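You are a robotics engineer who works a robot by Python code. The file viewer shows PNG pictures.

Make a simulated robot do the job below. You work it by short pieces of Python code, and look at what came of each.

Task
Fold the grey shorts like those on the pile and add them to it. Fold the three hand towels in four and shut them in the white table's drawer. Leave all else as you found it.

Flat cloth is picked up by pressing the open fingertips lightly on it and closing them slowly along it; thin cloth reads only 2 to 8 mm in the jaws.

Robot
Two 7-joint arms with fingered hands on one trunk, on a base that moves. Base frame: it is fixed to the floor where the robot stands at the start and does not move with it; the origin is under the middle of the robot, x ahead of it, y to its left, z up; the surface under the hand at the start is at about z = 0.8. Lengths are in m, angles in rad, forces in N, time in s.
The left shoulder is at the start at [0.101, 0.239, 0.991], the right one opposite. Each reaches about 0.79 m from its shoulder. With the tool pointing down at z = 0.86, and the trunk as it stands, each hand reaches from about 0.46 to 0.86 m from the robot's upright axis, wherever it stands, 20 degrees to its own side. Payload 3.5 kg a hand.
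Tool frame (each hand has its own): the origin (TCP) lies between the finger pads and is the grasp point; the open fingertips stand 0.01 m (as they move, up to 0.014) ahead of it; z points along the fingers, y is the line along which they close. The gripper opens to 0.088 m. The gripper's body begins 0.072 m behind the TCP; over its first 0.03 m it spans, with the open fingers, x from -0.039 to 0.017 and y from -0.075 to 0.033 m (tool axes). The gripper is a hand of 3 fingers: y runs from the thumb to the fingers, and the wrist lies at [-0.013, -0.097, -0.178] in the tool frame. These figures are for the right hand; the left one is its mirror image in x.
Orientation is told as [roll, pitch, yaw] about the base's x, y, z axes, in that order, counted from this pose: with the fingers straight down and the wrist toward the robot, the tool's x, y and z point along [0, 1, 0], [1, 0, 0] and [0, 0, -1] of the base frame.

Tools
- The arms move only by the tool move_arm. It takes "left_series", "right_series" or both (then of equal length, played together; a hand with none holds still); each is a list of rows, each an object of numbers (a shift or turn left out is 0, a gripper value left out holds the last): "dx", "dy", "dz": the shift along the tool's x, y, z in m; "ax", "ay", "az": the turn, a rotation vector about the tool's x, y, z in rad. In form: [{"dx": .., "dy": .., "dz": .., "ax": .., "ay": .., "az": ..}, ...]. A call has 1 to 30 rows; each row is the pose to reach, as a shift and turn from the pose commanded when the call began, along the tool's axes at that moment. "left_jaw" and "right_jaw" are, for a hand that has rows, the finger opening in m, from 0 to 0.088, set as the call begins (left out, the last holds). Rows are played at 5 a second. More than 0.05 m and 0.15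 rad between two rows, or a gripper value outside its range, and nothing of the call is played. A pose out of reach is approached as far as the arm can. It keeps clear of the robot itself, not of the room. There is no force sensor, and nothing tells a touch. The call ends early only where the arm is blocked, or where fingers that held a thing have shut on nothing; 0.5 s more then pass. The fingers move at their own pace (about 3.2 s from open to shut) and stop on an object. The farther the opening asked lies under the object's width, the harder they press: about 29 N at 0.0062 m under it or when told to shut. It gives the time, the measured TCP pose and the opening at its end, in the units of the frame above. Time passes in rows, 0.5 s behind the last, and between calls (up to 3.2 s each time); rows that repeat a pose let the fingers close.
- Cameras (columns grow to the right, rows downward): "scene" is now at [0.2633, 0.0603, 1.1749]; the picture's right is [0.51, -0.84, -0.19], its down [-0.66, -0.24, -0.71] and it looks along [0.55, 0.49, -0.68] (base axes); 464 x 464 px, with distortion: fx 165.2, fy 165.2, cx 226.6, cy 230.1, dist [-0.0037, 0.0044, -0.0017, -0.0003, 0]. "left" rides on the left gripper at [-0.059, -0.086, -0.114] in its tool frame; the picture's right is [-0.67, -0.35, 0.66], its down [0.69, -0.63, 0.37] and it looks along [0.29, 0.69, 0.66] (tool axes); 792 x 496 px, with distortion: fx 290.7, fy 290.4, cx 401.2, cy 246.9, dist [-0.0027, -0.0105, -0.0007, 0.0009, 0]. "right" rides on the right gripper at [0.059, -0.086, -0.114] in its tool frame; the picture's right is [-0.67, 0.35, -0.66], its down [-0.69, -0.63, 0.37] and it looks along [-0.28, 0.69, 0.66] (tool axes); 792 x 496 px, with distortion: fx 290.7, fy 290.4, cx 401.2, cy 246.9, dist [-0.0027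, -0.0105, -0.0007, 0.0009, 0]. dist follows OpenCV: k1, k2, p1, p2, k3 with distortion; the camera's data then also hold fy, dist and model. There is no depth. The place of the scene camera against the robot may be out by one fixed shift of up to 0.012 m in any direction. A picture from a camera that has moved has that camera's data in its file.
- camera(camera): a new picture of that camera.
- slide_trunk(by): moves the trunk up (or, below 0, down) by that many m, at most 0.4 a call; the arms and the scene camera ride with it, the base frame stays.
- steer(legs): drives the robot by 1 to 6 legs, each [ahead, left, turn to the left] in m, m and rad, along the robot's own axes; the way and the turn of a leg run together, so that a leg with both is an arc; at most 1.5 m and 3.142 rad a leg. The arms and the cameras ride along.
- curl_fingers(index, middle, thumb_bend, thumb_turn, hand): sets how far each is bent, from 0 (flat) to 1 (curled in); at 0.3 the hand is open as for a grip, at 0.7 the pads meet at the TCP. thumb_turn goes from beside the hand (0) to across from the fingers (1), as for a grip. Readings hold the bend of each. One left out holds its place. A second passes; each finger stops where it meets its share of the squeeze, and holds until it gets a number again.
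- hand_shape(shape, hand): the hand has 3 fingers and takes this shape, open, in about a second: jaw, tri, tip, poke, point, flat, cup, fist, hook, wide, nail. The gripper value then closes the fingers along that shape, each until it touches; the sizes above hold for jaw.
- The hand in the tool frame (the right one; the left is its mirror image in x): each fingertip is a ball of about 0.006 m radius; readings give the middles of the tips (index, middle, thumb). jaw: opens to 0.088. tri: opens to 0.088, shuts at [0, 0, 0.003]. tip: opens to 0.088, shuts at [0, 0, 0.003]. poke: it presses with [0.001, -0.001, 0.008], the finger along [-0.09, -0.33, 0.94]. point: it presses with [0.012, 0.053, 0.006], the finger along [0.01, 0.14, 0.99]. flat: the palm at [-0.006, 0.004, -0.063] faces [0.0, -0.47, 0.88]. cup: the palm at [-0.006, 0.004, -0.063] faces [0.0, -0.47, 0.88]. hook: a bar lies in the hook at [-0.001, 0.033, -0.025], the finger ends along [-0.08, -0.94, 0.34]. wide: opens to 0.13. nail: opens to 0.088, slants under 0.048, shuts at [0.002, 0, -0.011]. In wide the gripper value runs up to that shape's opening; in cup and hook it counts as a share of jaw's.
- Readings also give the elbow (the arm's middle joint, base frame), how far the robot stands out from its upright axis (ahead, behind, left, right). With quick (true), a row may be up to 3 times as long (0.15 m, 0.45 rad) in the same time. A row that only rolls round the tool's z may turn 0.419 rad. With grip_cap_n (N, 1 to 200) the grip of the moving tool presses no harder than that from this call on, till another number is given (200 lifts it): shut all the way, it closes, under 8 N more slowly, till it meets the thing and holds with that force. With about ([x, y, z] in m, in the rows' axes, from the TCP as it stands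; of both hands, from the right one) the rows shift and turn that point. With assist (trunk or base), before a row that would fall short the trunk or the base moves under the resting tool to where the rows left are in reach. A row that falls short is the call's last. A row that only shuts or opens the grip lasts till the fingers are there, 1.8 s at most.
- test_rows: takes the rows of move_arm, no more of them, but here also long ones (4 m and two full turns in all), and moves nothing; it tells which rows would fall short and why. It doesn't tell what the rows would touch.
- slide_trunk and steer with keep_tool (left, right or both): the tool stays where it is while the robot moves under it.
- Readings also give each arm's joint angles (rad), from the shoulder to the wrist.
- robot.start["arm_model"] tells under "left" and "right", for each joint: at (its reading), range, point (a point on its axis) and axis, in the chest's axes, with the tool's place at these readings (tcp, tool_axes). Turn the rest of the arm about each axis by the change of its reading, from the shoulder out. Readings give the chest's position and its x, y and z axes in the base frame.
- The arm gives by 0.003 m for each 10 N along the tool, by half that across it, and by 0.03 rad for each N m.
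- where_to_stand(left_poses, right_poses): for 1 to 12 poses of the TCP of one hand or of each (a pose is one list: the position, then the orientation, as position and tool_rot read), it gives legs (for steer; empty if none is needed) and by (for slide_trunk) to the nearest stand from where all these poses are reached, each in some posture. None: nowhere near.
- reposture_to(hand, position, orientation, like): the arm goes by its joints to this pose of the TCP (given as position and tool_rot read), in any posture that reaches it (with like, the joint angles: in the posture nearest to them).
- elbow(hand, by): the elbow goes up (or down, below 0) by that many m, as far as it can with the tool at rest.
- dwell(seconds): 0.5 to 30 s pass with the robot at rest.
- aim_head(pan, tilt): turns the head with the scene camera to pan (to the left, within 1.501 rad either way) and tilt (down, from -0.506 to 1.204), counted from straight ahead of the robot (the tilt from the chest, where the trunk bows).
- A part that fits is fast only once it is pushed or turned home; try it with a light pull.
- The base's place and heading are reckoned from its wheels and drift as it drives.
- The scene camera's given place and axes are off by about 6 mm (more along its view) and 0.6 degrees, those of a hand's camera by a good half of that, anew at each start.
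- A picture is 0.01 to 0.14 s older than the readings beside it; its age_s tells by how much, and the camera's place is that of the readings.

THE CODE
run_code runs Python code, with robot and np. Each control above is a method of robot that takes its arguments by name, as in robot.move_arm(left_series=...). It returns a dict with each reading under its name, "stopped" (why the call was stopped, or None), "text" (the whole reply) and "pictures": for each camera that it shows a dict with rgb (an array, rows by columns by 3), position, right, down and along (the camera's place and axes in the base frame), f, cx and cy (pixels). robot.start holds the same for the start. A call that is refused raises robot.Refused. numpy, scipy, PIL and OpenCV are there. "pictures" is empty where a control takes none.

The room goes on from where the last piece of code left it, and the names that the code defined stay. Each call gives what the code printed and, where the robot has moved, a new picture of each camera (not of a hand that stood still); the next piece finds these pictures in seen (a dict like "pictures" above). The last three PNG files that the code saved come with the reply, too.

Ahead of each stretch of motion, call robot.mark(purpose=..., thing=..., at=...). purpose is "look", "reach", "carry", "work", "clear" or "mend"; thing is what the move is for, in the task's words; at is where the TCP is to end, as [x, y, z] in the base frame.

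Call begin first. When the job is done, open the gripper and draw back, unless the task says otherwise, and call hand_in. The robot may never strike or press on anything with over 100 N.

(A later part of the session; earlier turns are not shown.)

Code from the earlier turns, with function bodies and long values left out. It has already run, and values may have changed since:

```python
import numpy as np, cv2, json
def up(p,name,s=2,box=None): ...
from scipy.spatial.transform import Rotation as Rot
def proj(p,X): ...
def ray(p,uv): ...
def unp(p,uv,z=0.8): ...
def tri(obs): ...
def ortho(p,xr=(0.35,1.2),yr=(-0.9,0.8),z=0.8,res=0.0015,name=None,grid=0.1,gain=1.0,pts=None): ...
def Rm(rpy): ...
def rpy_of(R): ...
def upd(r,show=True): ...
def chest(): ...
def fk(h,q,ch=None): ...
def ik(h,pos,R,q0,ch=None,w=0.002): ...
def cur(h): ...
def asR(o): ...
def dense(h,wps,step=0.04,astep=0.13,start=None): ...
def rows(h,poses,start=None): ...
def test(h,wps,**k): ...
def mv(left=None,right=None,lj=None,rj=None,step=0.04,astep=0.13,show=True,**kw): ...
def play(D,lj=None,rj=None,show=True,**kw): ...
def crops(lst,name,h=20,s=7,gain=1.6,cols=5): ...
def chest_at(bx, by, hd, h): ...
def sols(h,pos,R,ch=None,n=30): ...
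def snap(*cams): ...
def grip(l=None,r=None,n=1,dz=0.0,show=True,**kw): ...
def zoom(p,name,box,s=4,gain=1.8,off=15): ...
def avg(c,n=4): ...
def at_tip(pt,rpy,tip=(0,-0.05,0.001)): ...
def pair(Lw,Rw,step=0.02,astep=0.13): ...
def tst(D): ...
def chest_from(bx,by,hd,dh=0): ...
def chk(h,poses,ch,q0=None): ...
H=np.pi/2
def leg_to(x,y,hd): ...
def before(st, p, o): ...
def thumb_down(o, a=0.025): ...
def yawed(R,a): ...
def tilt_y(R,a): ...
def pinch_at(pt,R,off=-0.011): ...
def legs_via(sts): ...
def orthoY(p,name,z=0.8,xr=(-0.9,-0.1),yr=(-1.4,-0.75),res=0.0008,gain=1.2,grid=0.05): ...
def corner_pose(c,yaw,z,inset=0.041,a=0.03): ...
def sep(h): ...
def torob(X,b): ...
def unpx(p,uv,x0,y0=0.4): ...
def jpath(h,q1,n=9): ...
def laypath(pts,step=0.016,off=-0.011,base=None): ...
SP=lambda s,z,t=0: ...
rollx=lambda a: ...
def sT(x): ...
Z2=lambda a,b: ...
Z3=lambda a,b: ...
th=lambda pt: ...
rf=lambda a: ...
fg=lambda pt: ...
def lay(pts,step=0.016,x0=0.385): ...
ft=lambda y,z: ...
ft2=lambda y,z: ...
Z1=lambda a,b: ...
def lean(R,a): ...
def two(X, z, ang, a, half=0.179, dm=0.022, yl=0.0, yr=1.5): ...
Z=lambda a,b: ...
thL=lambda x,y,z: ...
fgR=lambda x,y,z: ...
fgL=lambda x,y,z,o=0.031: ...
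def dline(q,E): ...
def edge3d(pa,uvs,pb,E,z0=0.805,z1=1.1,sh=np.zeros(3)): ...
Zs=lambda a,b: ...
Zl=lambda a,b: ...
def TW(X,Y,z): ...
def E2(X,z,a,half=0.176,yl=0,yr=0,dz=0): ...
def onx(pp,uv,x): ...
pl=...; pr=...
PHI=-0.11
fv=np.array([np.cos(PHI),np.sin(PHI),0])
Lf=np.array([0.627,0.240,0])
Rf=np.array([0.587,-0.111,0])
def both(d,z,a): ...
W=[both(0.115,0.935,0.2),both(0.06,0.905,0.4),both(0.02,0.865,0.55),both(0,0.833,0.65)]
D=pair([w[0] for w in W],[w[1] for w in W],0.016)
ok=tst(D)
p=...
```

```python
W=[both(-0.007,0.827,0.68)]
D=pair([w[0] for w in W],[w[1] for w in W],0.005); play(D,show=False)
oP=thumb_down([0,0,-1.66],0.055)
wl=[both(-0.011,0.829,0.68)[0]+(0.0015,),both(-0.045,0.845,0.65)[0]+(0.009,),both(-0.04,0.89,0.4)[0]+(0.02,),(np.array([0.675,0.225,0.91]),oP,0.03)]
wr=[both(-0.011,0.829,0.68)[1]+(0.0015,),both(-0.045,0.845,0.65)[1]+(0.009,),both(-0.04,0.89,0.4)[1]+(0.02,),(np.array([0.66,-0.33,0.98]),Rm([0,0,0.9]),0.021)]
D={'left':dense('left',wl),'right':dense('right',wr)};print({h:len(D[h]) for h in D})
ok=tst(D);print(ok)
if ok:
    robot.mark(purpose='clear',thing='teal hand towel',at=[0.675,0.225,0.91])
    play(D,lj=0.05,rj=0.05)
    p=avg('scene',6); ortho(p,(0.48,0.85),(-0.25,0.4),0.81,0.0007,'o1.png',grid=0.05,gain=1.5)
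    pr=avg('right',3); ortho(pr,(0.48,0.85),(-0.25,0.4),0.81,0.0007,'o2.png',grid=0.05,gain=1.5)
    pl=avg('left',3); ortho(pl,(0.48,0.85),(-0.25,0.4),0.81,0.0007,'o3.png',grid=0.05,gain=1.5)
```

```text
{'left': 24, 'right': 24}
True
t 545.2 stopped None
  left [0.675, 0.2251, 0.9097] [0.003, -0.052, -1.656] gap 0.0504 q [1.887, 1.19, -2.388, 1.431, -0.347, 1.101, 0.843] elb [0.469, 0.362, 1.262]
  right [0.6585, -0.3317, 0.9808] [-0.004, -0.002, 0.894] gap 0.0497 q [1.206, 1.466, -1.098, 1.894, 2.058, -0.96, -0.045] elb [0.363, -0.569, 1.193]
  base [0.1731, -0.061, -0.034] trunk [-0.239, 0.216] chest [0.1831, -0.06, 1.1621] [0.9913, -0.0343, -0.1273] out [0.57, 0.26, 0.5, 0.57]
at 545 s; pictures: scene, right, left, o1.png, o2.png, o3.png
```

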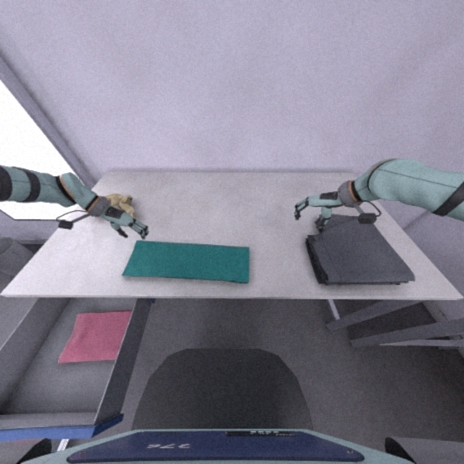

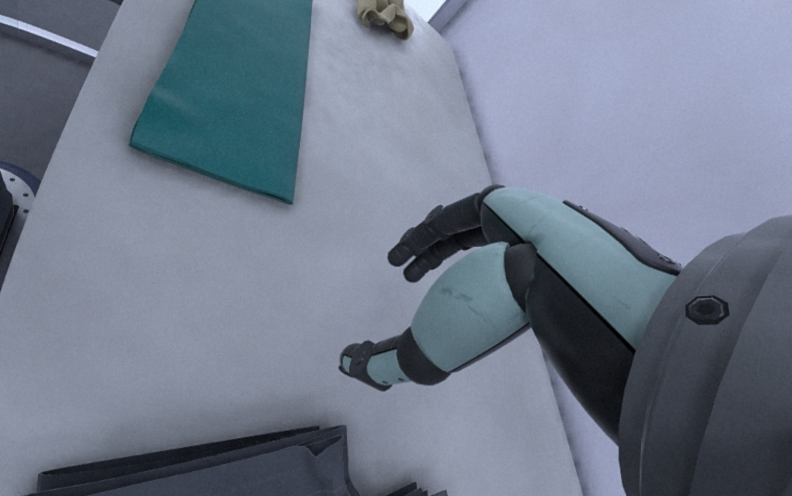

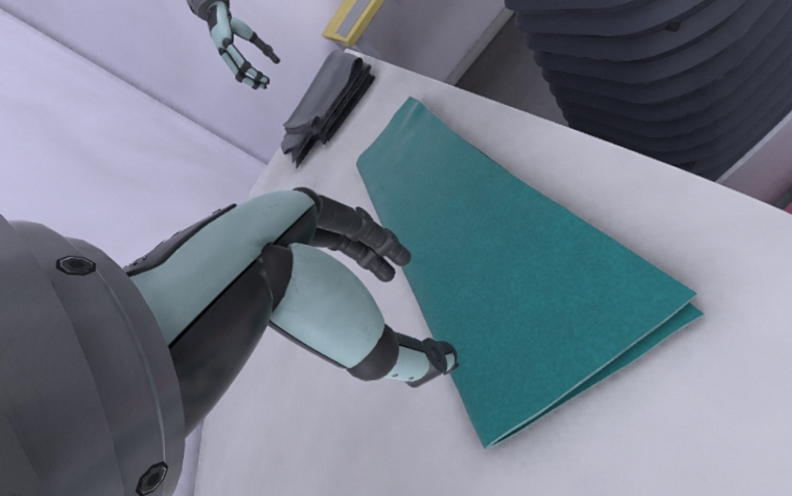

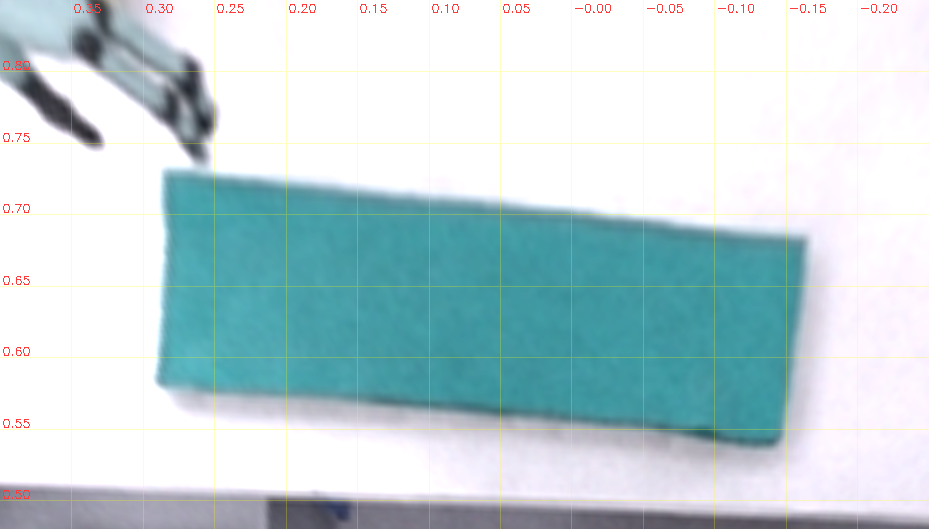

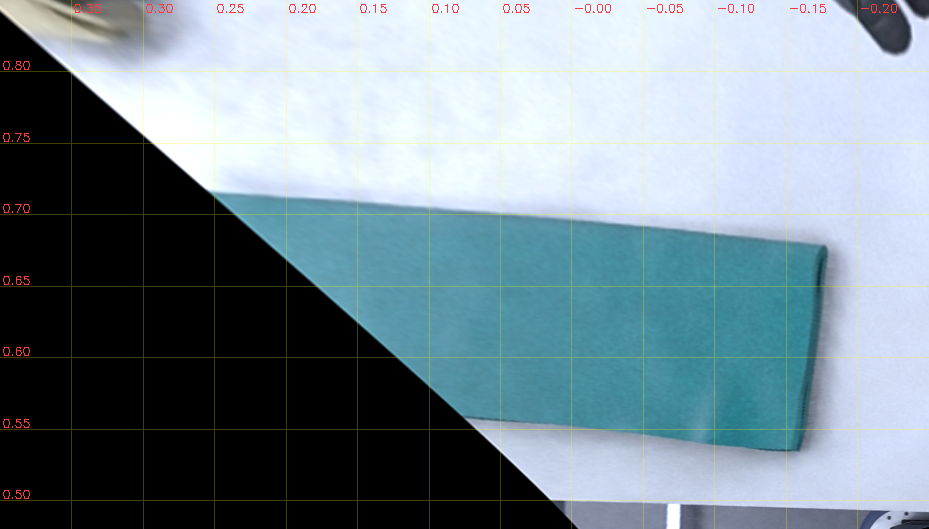

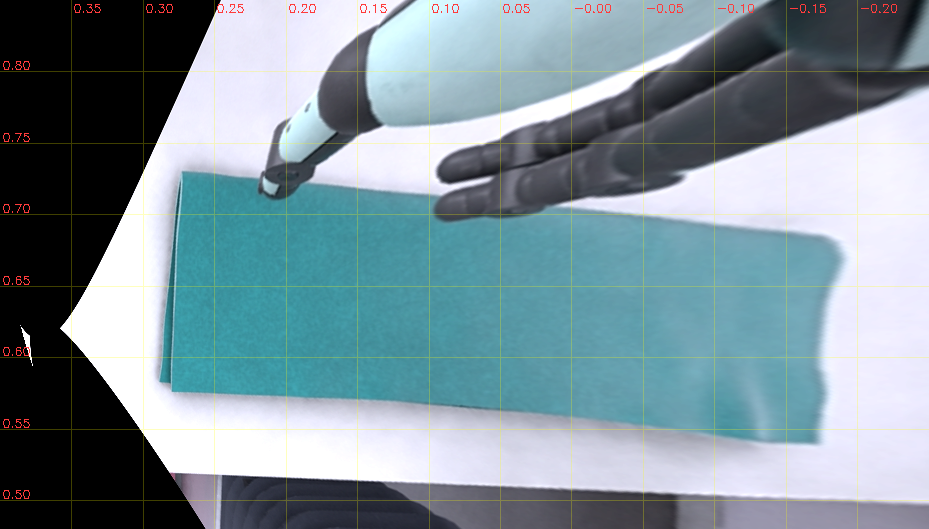

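```python
sA=np.array([0.654,0.277]); yw=-H-0.105; sD=np.array([np.cos(yw),np.sin(yw)]); nx=np.array([-sD[1],sD[0],0])
oP=thumb_down([0,0,yw],0.055)
def rollP(a): return Rot.from_rotvec(nx*a).as_matrix()@oP
Wt=[pinch_at(SP(s,z),rollP(a)) for s,z,a in [(0.05,0.87,0.1),(0.11,0.93,0.3),(0.19,0.945,0.5),(0.27,0.915,0.8),(0.33,0.85,1.0)]]
D={'left':dense('left',[(SP(0.047,0.81),oP)]+Wt,0.04)};print(len(D['left']),tst(D))
chk('left',Wt,chest())
robot.mark(purpose='reach',thing='teal hand towel',at=SP(0.047,0.81).round(3).tolist())
mv(left=[(SP(0.047,0.85),oP,0.025),(SP(0.047,0.823),oP,0.014),(SP(0.047,0.811),oP,0.006)],lj=0.056)
grip(l=0,n=11,dz=0.002); print(sep('left'))
p=avg('scene',6); ortho(p,(0.48,0.85),(-0.25,0.4),0.81,0.0007,'o1.png',grid=0.05,gain=1.5)
```

```text
17 True
  left [0.648 0.216 0.87 ] err 0.000 0.00 marg 0.13 [ 1.87  1.15 -2.43  1.55 -0.35  0.89  0.92] elb [0.48 0.35 1.26]
  left [0.641 0.157 0.927] err 0.000 0.00 marg 0.05 [ 2.17  1.03 -2.52  1.76 -0.54  0.73  1.41] elb [0.48 0.31 1.32]
  left [0.633 0.078 0.94 ] err 0.000 0.00 marg 0.05 [ 2.31  0.72 -2.52  1.79 -0.61  0.65  1.83] elb [0.49 0.21 1.35]
  left [0.625 0.    0.908] err 0.000 0.00 marg 0.05 [ 2.33  0.24 -2.52  1.59 -0.67  0.76  2.14] elb [0.5  0.07 1.33]
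  left [ 0.619 -0.058  0.841] err 0.000 0.00 marg 0.05 [ 2.14 -0.1  -2.52  1.22 -0.82  1.01  2.26] elb [ 0.49 -0.    1.24]
t 547.1 stopped None
  left [0.6492, 0.2292, 0.8154] [0.002, -0.052, -1.672] gap 0.0545 q [1.543, 1.178, -2.145, 1.389, -0.438, 0.979, 0.827] elb [0.471, 0.378, 1.191]
  right [0.658, -0.3324, 0.9803] [-0.003, -0.002, 0.902] gap 0.0497 q [1.204, 1.459, -1.098, 1.881, 2.065, -0.967, -0.058] elb [0.365, -0.568, 1.192]
  base [0.173, -0.061, -0.034] trunk [-0.239, 0.216] chest [0.1809, -0.061, 1.1622] [0.9915, -0.0342, -0.1255] out [0.54, 0.26, 0.52, 0.57]
  OFF left [ 0.0001 -0.0011  0.0044] 0.005
t 551.8 stopped None
  left [0.6496, 0.2285, 0.8146] [0.003, -0.058, -1.674] gap 0.0 q [1.536, 1.175, -2.14, 1.384, -0.435, 0.984, 0.819] elb [0.471, 0.378, 1.189]
  right [0.658, -0.3324, 0.9807] [-0.005, -0.002, 0.902] gap 0.0497 q [1.206, 1.459, -1.098, 1.881, 2.066, -0.967, -0.058] elb [0.365, -0.568, 1.192]
  base [0.1731, -0.061, -0.034] trunk [-0.239, 0.216] chest [0.1807, -0.061, 1.1621] [0.9915, -0.0342, -0.1253] out [0.54, 0.26, 0.52, 0.57]
(0.0158, -0.0091)
at 552 s; pictures: scene, left, o1.png
```

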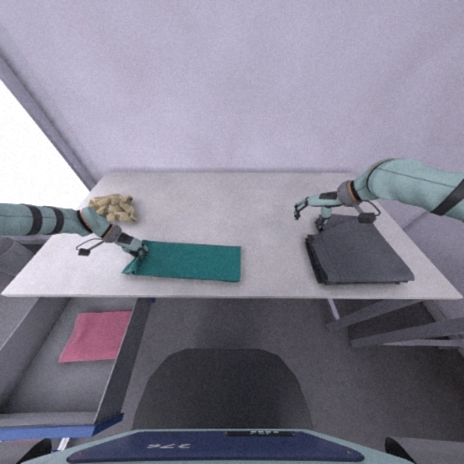

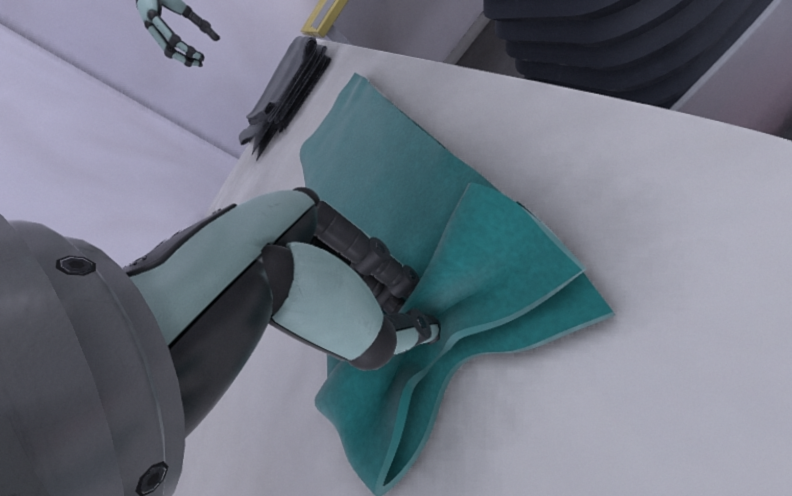

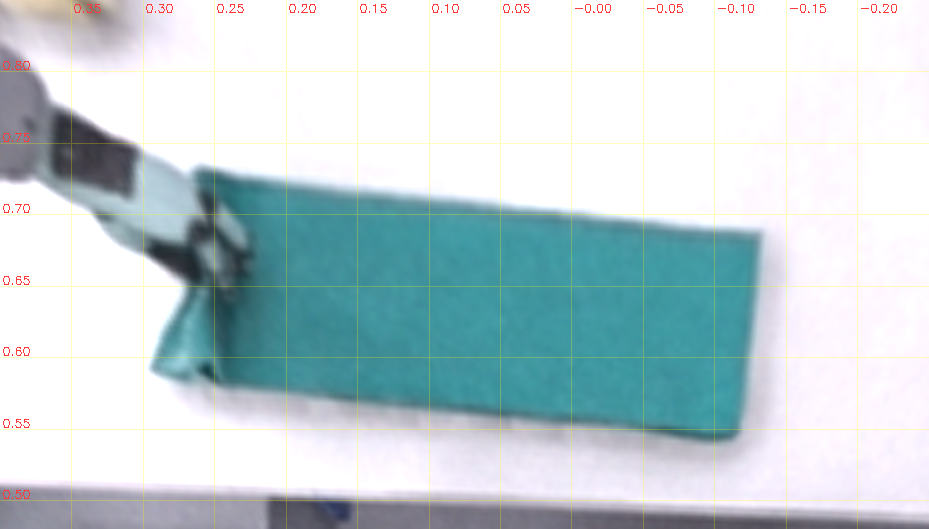

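```python
Wt=[pinch_at(SP(s,z),rollP(a),-0.009)+(0.018,) for s,z,a in [(0.055,0.86,0.1),(0.11,0.92,0.3),(0.19,0.94,0.5),(0.265,0.915,0.75),(0.31,0.875,0.95),(0.326,0.85,1.05)]]
D={'left':dense('left',Wt)};ok=tst(D);print(len(D['left']),ok)
if ok:
    robot.mark(purpose='work',thing='teal hand towel',at=Wt[-1][0].round(3).tolist())
    play(D); print(sep('left'))
    p=avg('scene',6); ortho(p,(0.48,0.85),(-0.25,0.25),0.815,0.0006,'o1.png',grid=0.05,gain=1.5)
    pr=avg('right',3); zoom(pr,'z1.png',(60,0,400,230),3,1.9,10)
```

```text
24 True
t 557.8 stopped None
  left [0.6183, -0.0502, 0.8364] [-0.002, 0.998, -1.679] gap 0.0 q [1.958, 0.063, -2.211, 1.223, -1.419, 1.283, 2.424] elb [0.522, 0.044, 1.21]
  right [0.659, -0.3325, 0.9802] [-0.003, -0.002, 0.902] gap 0.0497 q [1.206, 1.459, -1.101, 1.887, 2.061, -0.963, -0.054] elb [0.364, -0.568, 1.193]
  base [0.1731, -0.061, -0.034] trunk [-0.239, 0.216] chest [0.1827, -0.062, 1.163] [0.9914, -0.0341, -0.1263] out [0.54, 0.26, 0.31, 0.57]
  OFF left [-0.001   0.0019 -0.0061] 0.004
(0.0154, -0.011)
at 558 s; pictures: scene, left, o1.png, z1.png
```

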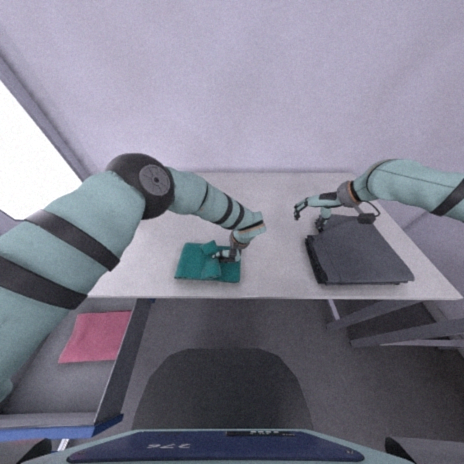

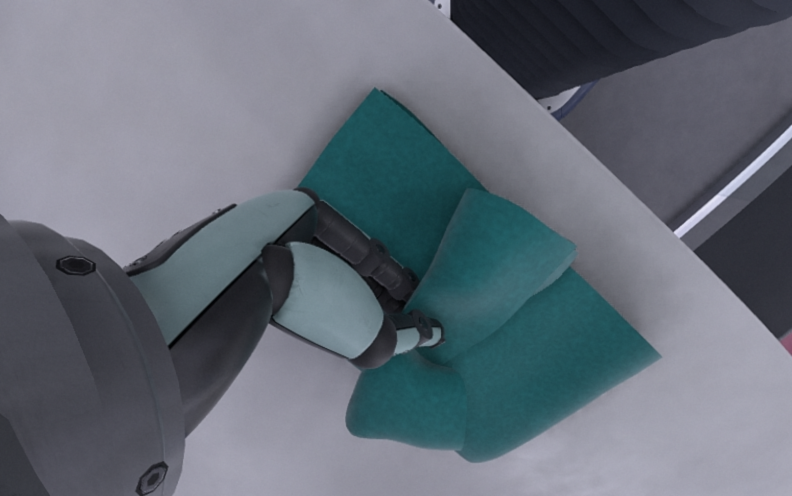

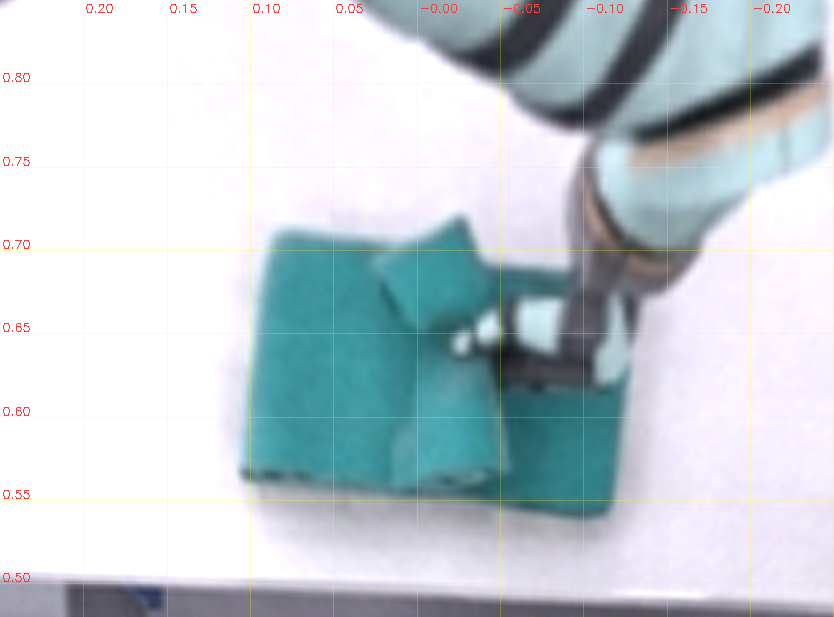

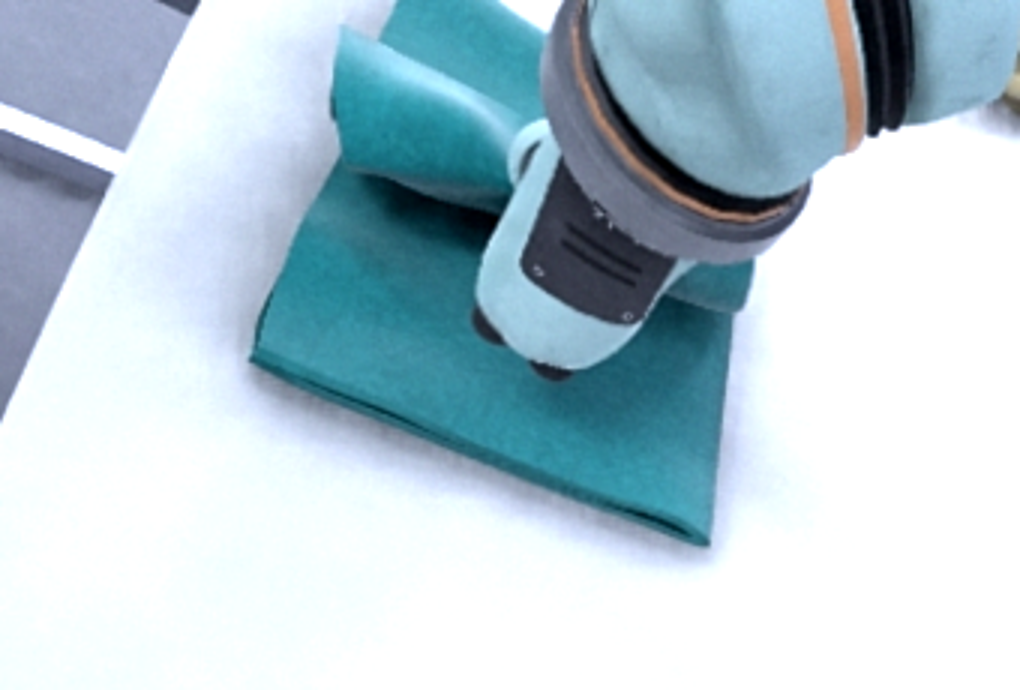

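```python
Wt=[pinch_at(SP(s,z),rollP(a),-0.011)+(st,) for s,z,a,st in [(0.336,0.858,1.05,0.004),(0.365,0.875,1.0,0.008),(0.37,0.91,0.7,0.02)]]+[(SP(0.31,0.92),oP,0.03)]
D={'left':dense('left',Wt)};ok=tst(D);print(len(D['left']),ok)
if ok:
    robot.mark(purpose='clear',thing='teal hand towel',at=Wt[-1][0].round(3).tolist())
    play(D,lj=0.045)
    p=avg('scene',6); ortho(p,(0.48,0.85),(-0.25,0.25),0.815,0.0006,'o1.png',grid=0.05,gain=1.5)
    pr=avg('right',3); zoom(pr,'z1.png',(60,0,400,230),3,1.9,10)
    pl=avg('left',3); ortho(pl,(0.48,0.85),(-0.25,0.25),0.825,0.0006,'o2.png',grid=0.05,gain=1.7)
```

```text
19 True
t 562.7 stopped None
  left [0.6216, -0.0307, 0.9197] [-0.005, -0.058, -1.677] gap 0.0446 q [1.559, 0.944, -1.573, 1.782, -1.255, 0.773, 2.138] elb [0.515, 0.315, 1.187]
  right [0.659, -0.3319, 0.9803] [-0.003, -0.002, 0.902] gap 0.0497 q [1.206, 1.461, -1.101, 1.887, 2.063, -0.963, -0.058] elb [0.364, -0.569, 1.193]
  base [0.1731, -0.061, -0.034] trunk [-0.239, 0.216] chest [0.1828, -0.0605, 1.1627] [0.9914, -0.0342, -0.1266] out [0.54, 0.26, 0.46, 0.57]
at 563 s; pictures: scene, left, o1.png, z1.png, o2.png
```

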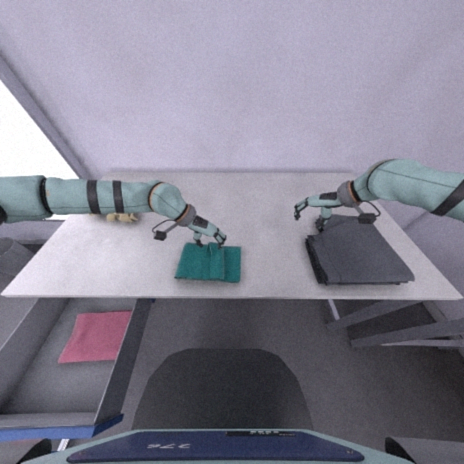

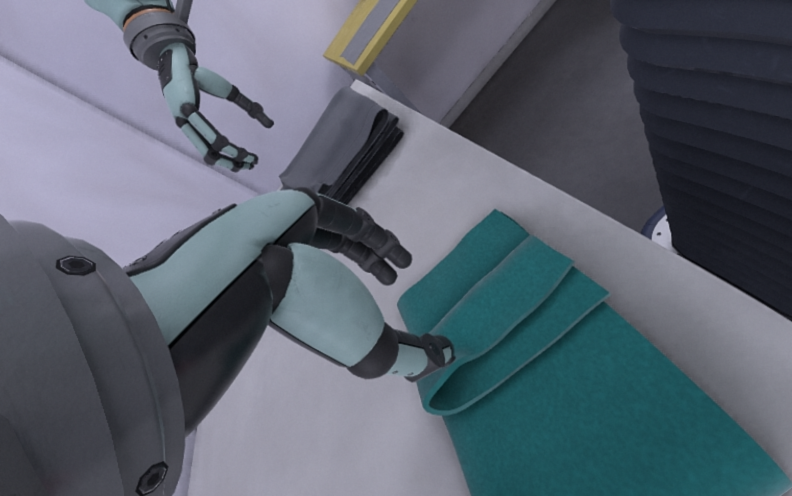

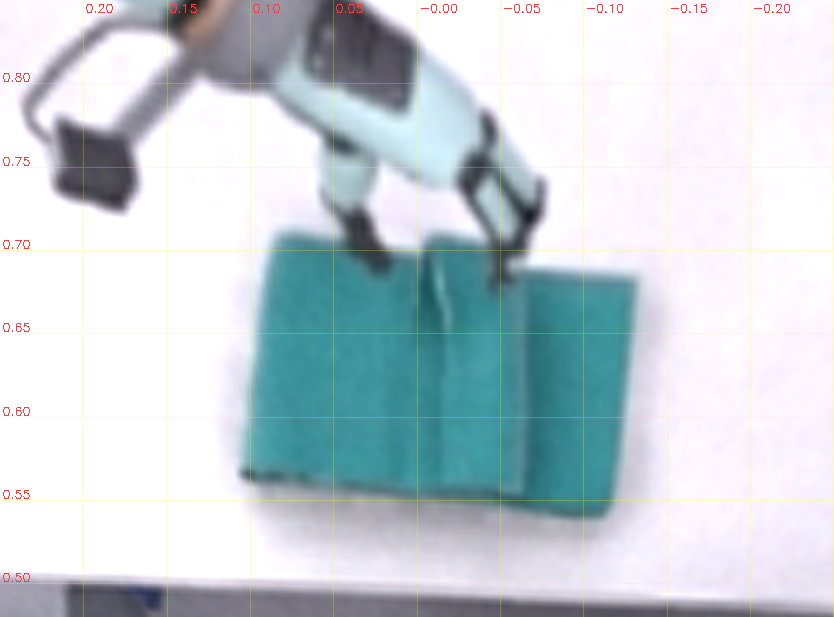

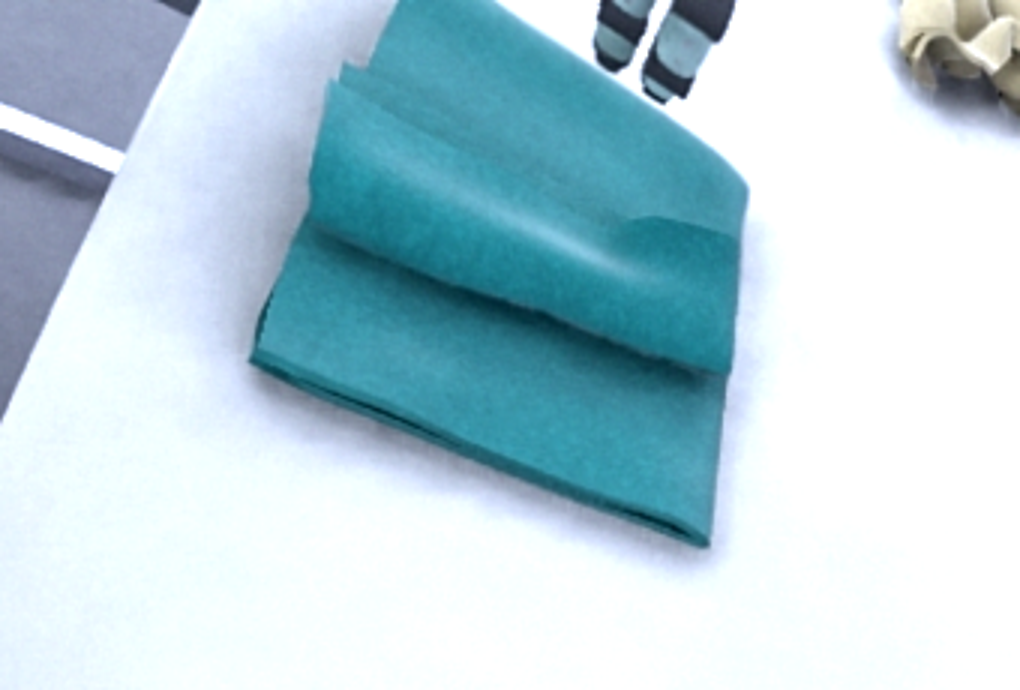

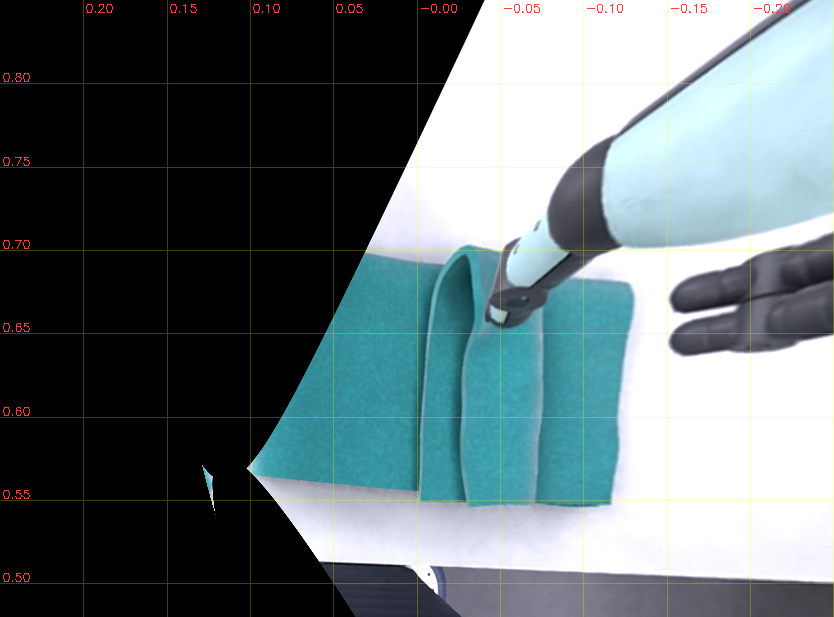

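```python
oS=thumb_down([0,0,yw],0.62)
thS=lambda s,z,o=0.041,t=0:(SP(s,z,t)-oS@np.array([0,-o,0.002]),oS)
Wt=[thS(0.245,0.87)+(0.025,),thS(0.255,0.8285)+(0.015,),thS(0.305,0.8275)+(0.011,),thS(0.35,0.834)+(0.012,),thS(0.41,0.838)+(0.014,),thS(0.42,0.865)+(0.02,),thS(0.30,0.90)+(0.035,),thS(0.15,0.875)+(0.035,)]
D={'left':dense('left',Wt)};ok=tst({'left':D['left'][:30]});print(len(D['left']),ok)
if ok:
    robot.mark(purpose='work',thing='teal hand towel',at=Wt[4][0].round(3).tolist())
    play(D,lj=0.07)
    p=avg('scene',6); ortho(p,(0.48,0.85),(-0.25,0.25),0.815,0.0006,'o1.png',grid=0.05,gain=1.5)
    pr=avg('right',3); zoom(pr,'z1.png',(60,0,400,230),3,1.9,10)
    pl=avg('left',3); ortho(pl,(0.48,0.85),(-0.25,0.25),0.815,0.0006,'o2.png',grid=0.05,gain=1.7)
```

```text
33 True
t 570.3 stopped None
  left [0.6342, 0.0972, 0.9002] [0.003, -0.621, -1.674] gap 0.0697 q [0.904, 1.147, -1.07, 1.527, -0.73, 1.19, 1.051] elb [0.423, 0.407, 1.086]
  right [0.659, -0.3313, 0.9805] [-0.005, 0.0, 0.902] gap 0.0497 q [1.206, 1.461, -1.101, 1.885, 2.065, -0.963, -0.059] elb [0.364, -0.569, 1.193]
  base [0.1731, -0.061, -0.034] trunk [-0.239, 0.216] chest [0.1825, -0.0596, 1.1627] [0.9914, -0.0344, -0.1263] out [0.54, 0.26, 0.54, 0.57]
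at 570 s; pictures: scene, left, o1.png, z1.png, o2.png
```

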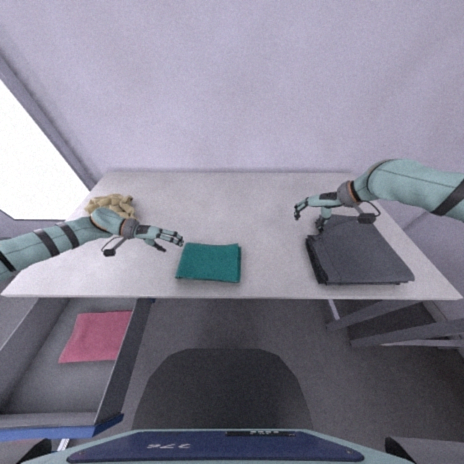

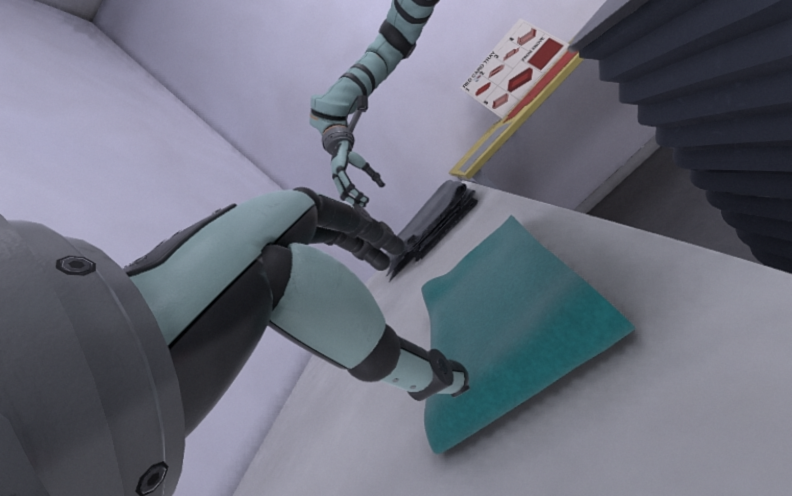

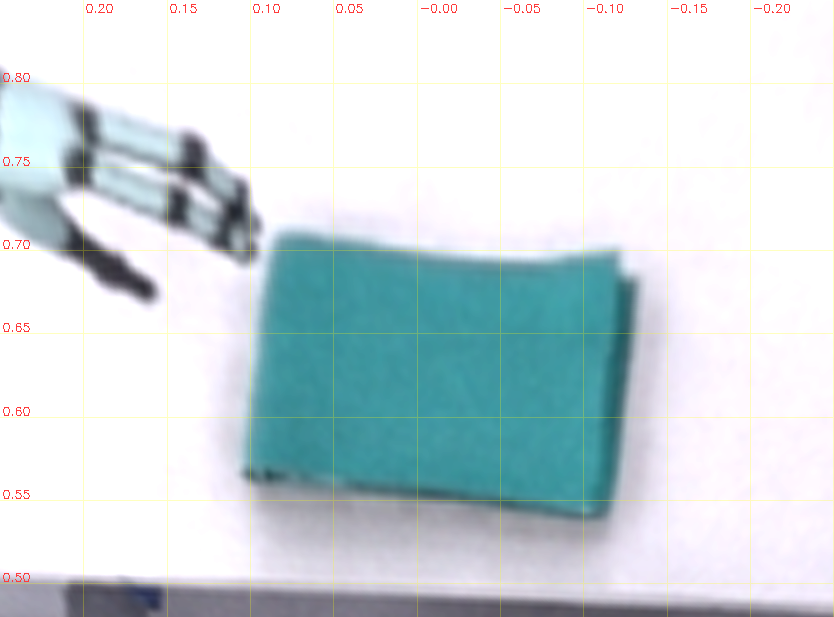

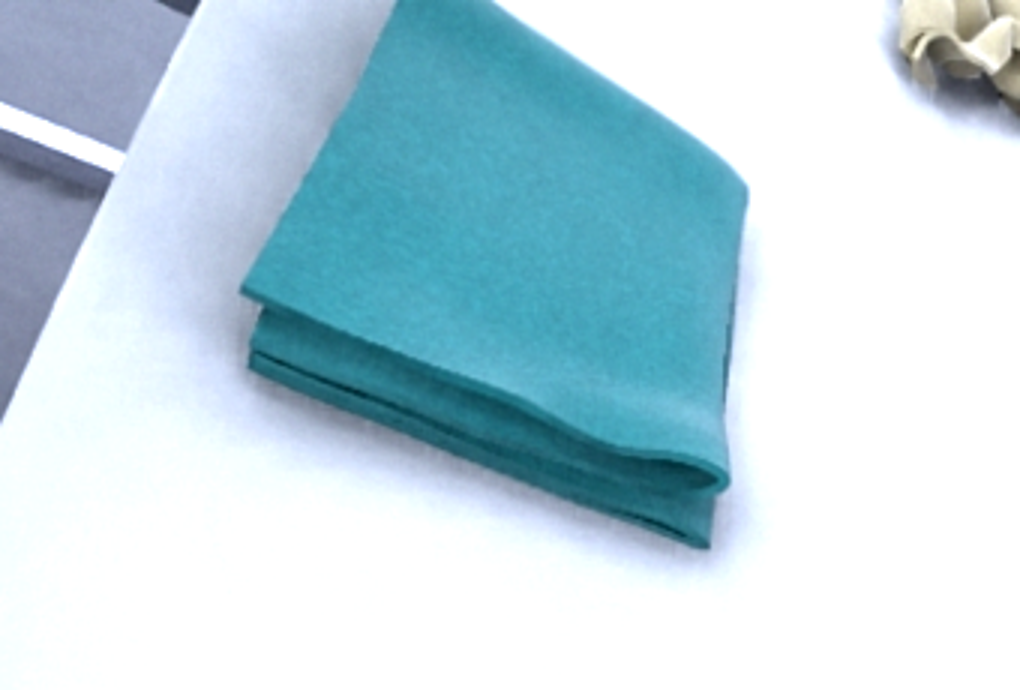

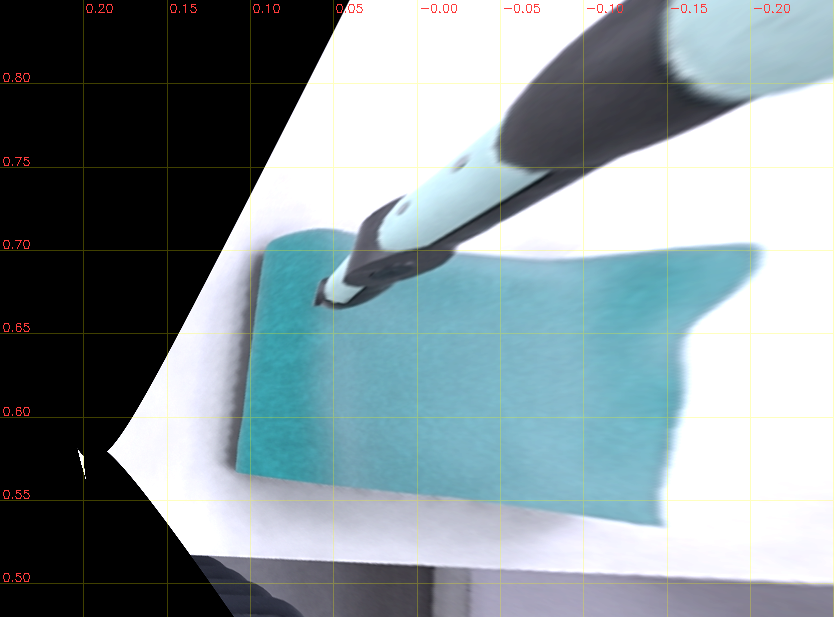

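```python
oS=thumb_down([0,0,yw],0.36)
thS=lambda s,z,o=0.034,t=0:(SP(s,z,t)-oS@np.array([0,-o,0.002]),oS)
Wt=[thS(0.16,0.84)+(0.015,),thS(0.163,0.809)+(0.01,),thS(0.185,0.8065)+(0.006,)]
D={'left':dense('left',Wt)};ok=tst(D);print(len(D['left']),ok)
if ok:
    robot.mark(purpose='reach',thing='teal hand towel',at=Wt[-1][0].round(3).tolist())
    play(D,lj=0.056)
    pl=avg('left',3); zoom(pl,'z1.png',(280,150,680,496),2.6,2.2,10)
    p=avg('scene',6); ortho(p,(0.48,0.85),(-0.25,0.25),0.815,0.0006,'o1.png',grid=0.05,gain=1.5)
```

```text
12 True
t 573.0 stopped None
  left [0.6317, 0.0627, 0.8224] [0.0, -0.358, -1.672] gap 0.0557 q [1.0, 1.025, -1.258, 1.527, -0.942, 0.939, 1.3] elb [0.452, 0.377, 1.074]
  right [0.6584, -0.3317, 0.9802] [-0.005, -0.002, 0.902] gap 0.0497 q [1.204, 1.461, -1.101, 1.883, 2.063, -0.963, -0.059] elb [0.364, -0.569, 1.192]
  base [0.1731, -0.0609, -0.034] trunk [-0.239, 0.216] chest [0.1817, -0.0601, 1.1628] [0.9915, -0.0342, -0.1255] out [0.54, 0.26, 0.51, 0.57]
at 573 s; pictures: scene, left, z1.png, o1.png
```

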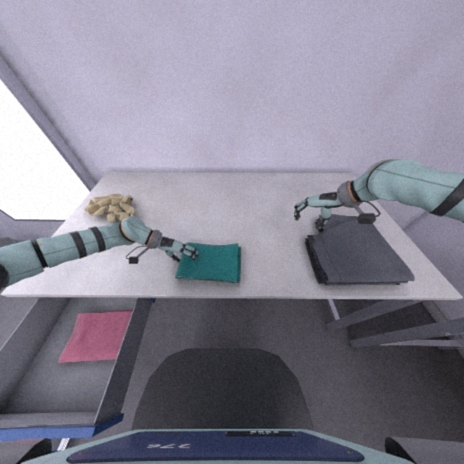

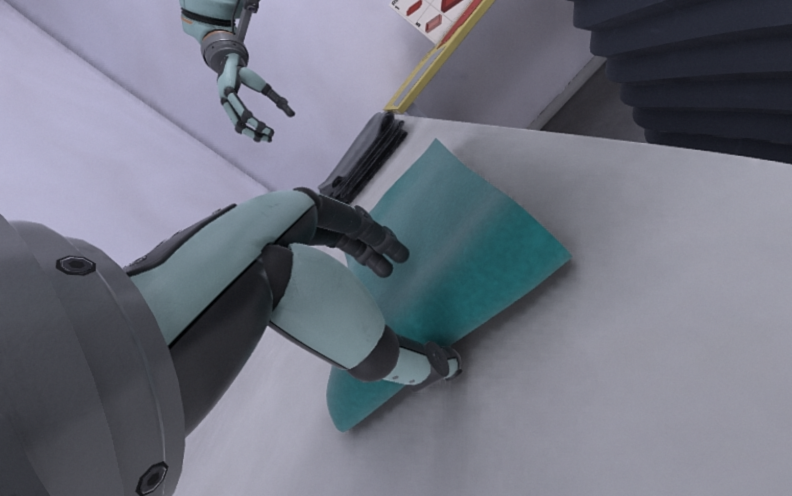

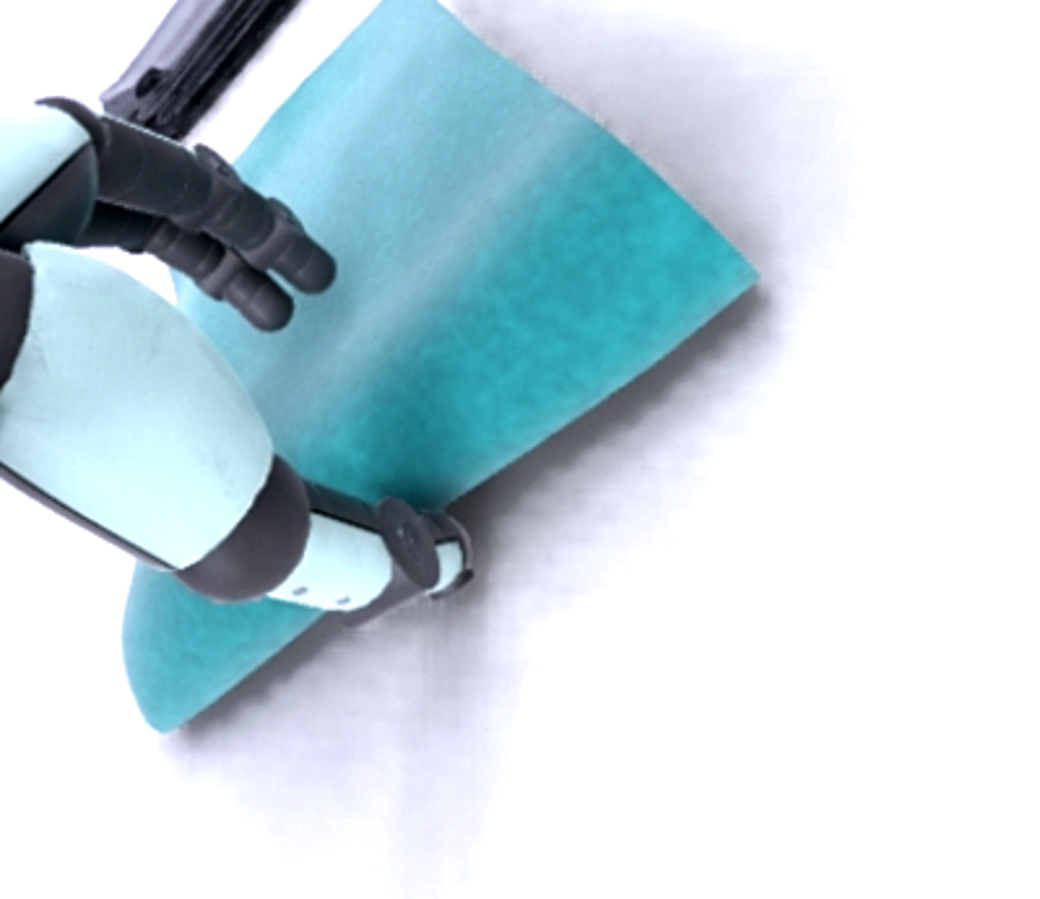

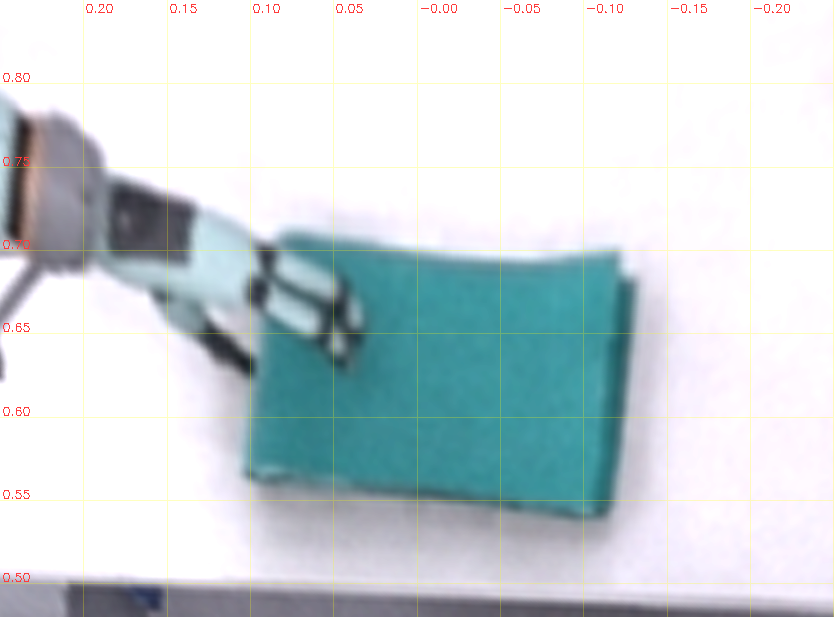

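```python
pc,Rc=cur('left')
mv(left=[(pc+np.array([*sD,0])*0.016+[0,0,0.0005],Rc,0.008)])
pl=avg('left',3); zoom(pl,'z1.png',(280,150,680,496),2.6,2.2,10)
p=avg('scene',6); ortho(p,(0.48,0.85),(-0.25,0.25),0.815,0.0006,'o1.png',grid=0.05,gain=1.5)
```

```text
t 574.1 stopped None
  left [0.6295, 0.0464, 0.8225] [0.0, -0.358, -1.672] gap 0.0559 q [1.014, 1.002, -1.271, 1.546, -0.953, 0.895, 1.349] elb [0.457, 0.371, 1.073]
  right [0.6587, -0.3318, 0.9801] [-0.005, -0.002, 0.902] gap 0.0497 q [1.204, 1.461, -1.101, 1.885, 2.063, -0.963, -0.059] elb [0.364, -0.569, 1.192]
  base [0.1731, -0.061, -0.034] trunk [-0.239, 0.216] chest [0.1822, -0.0601, 1.1628] [0.9914, -0.0343, -0.126] out [0.54, 0.26, 0.51, 0.57]
at 574 s; pictures: scene, left, z1.png, o1.png
```

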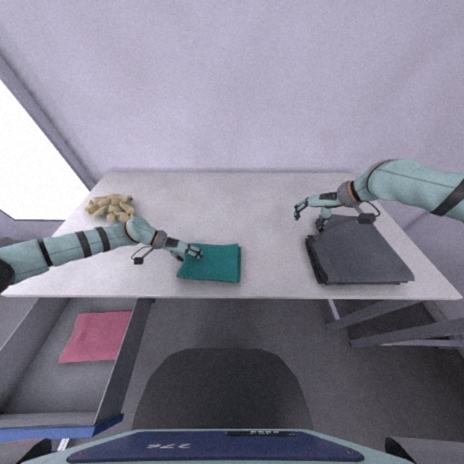

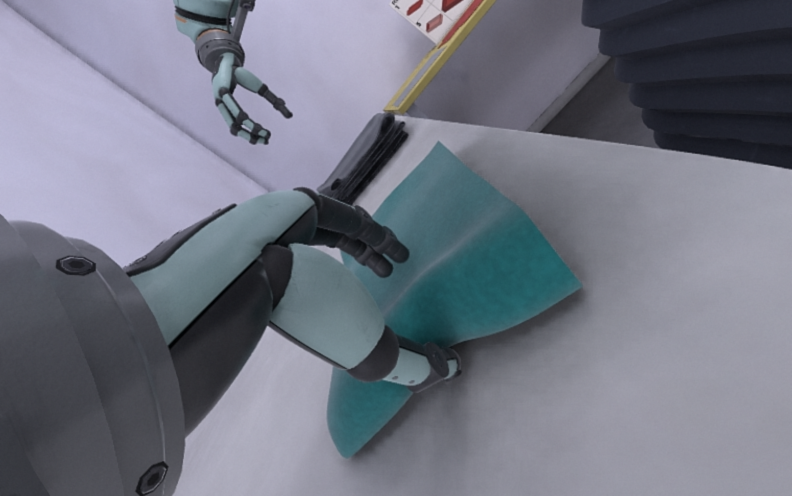

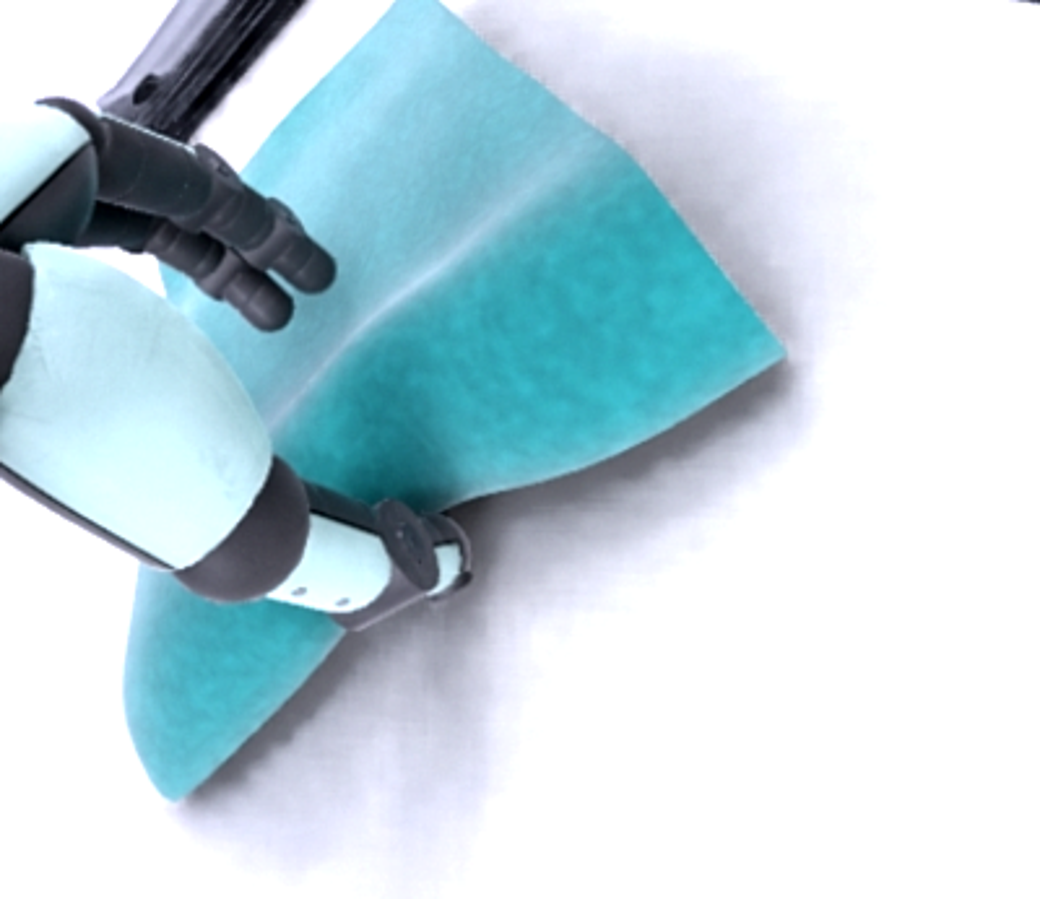

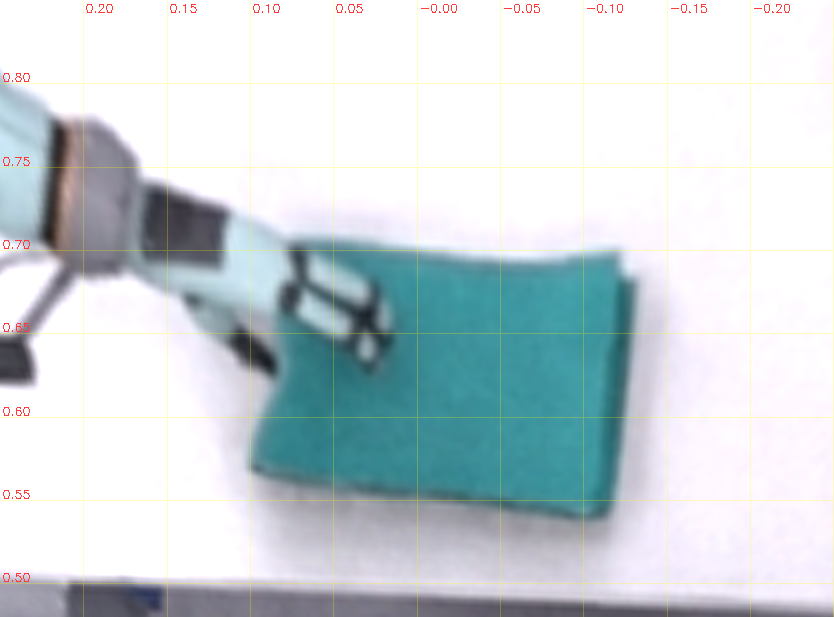

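```python
grip(l=0,n=10,dz=0.004); print(sep('left'))
if sep('left')[0]>0.012:
    pc,Rc=cur('left'); off=sep('left')[1]
    robot.mark(purpose='carry',thing='teal hand towel',at=[0.43,0.33,0.72])
    mv(left=[(pc+[0,-0.005,0.04],Rc,0.012),(pc+[0,-0.03,0.12],thumb_down([0,0,yw],0.2),0.02),(pc+[-0.01,0.0,0.24],thumb_down([0,0,-1.63],0.1),0.025)])
    print(sep('left'))
    pr=avg('right',3); zoom(pr,'z2.png',(60,0,460,230),2.5,1.9,10)
    p=avg('scene',6); zoom(p,'z1.png',(100,160,260,300),6,1.5,0)
```

```text
t 578.6 stopped None
  left [0.6299, 0.0443, 0.8232] [0.002, -0.365, -1.672] gap 0.0005 q [1.011, 0.995, -1.265, 1.539, -0.948, 0.897, 1.342] elb [0.457, 0.37, 1.071]
  right [0.6583, -0.332, 0.9802] [-0.005, -0.002, 0.902] gap 0.0497 q [1.204, 1.459, -1.101, 1.881, 2.065, -0.963, -0.061] elb [0.365, -0.568, 1.192]
  base [0.1731, -0.0609, -0.034] trunk [-0.239, 0.216] chest [0.1811, -0.0603, 1.1628] [0.9916, -0.0343, -0.1251] out [0.54, 0.26, 0.5, 0.57]
(0.0174, -0.0055)
t 582.0 stopped None
  left [0.6201, 0.0433, 1.0572] [-0.002, -0.101, -1.634] gap 0.0 q [1.62, 1.271, -1.321, 1.89, -1.159, 1.108, 2.025] elb [0.458, 0.382, 1.236]
  right [0.6591, -0.3319, 0.9799] [-0.003, 0.0, 0.902] gap 0.0497 q [1.206, 1.463, -1.101, 1.887, 2.065, -0.963, -0.058] elb [0.364, -0.569, 1.192]
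  base [0.1731, -0.061, -0.034] trunk [-0.239, 0.216] chest [0.1831, -0.0602, 1.162] [0.9913, -0.0343, -0.1274] out [0.54, 0.26, 0.52, 0.57]
  OFF left [ 0.0002 -0.001  -0.006 ] 0.005
(0.0157, -0.0069)
at 583 s; pictures: scene, left, z2.png, z1.png
```

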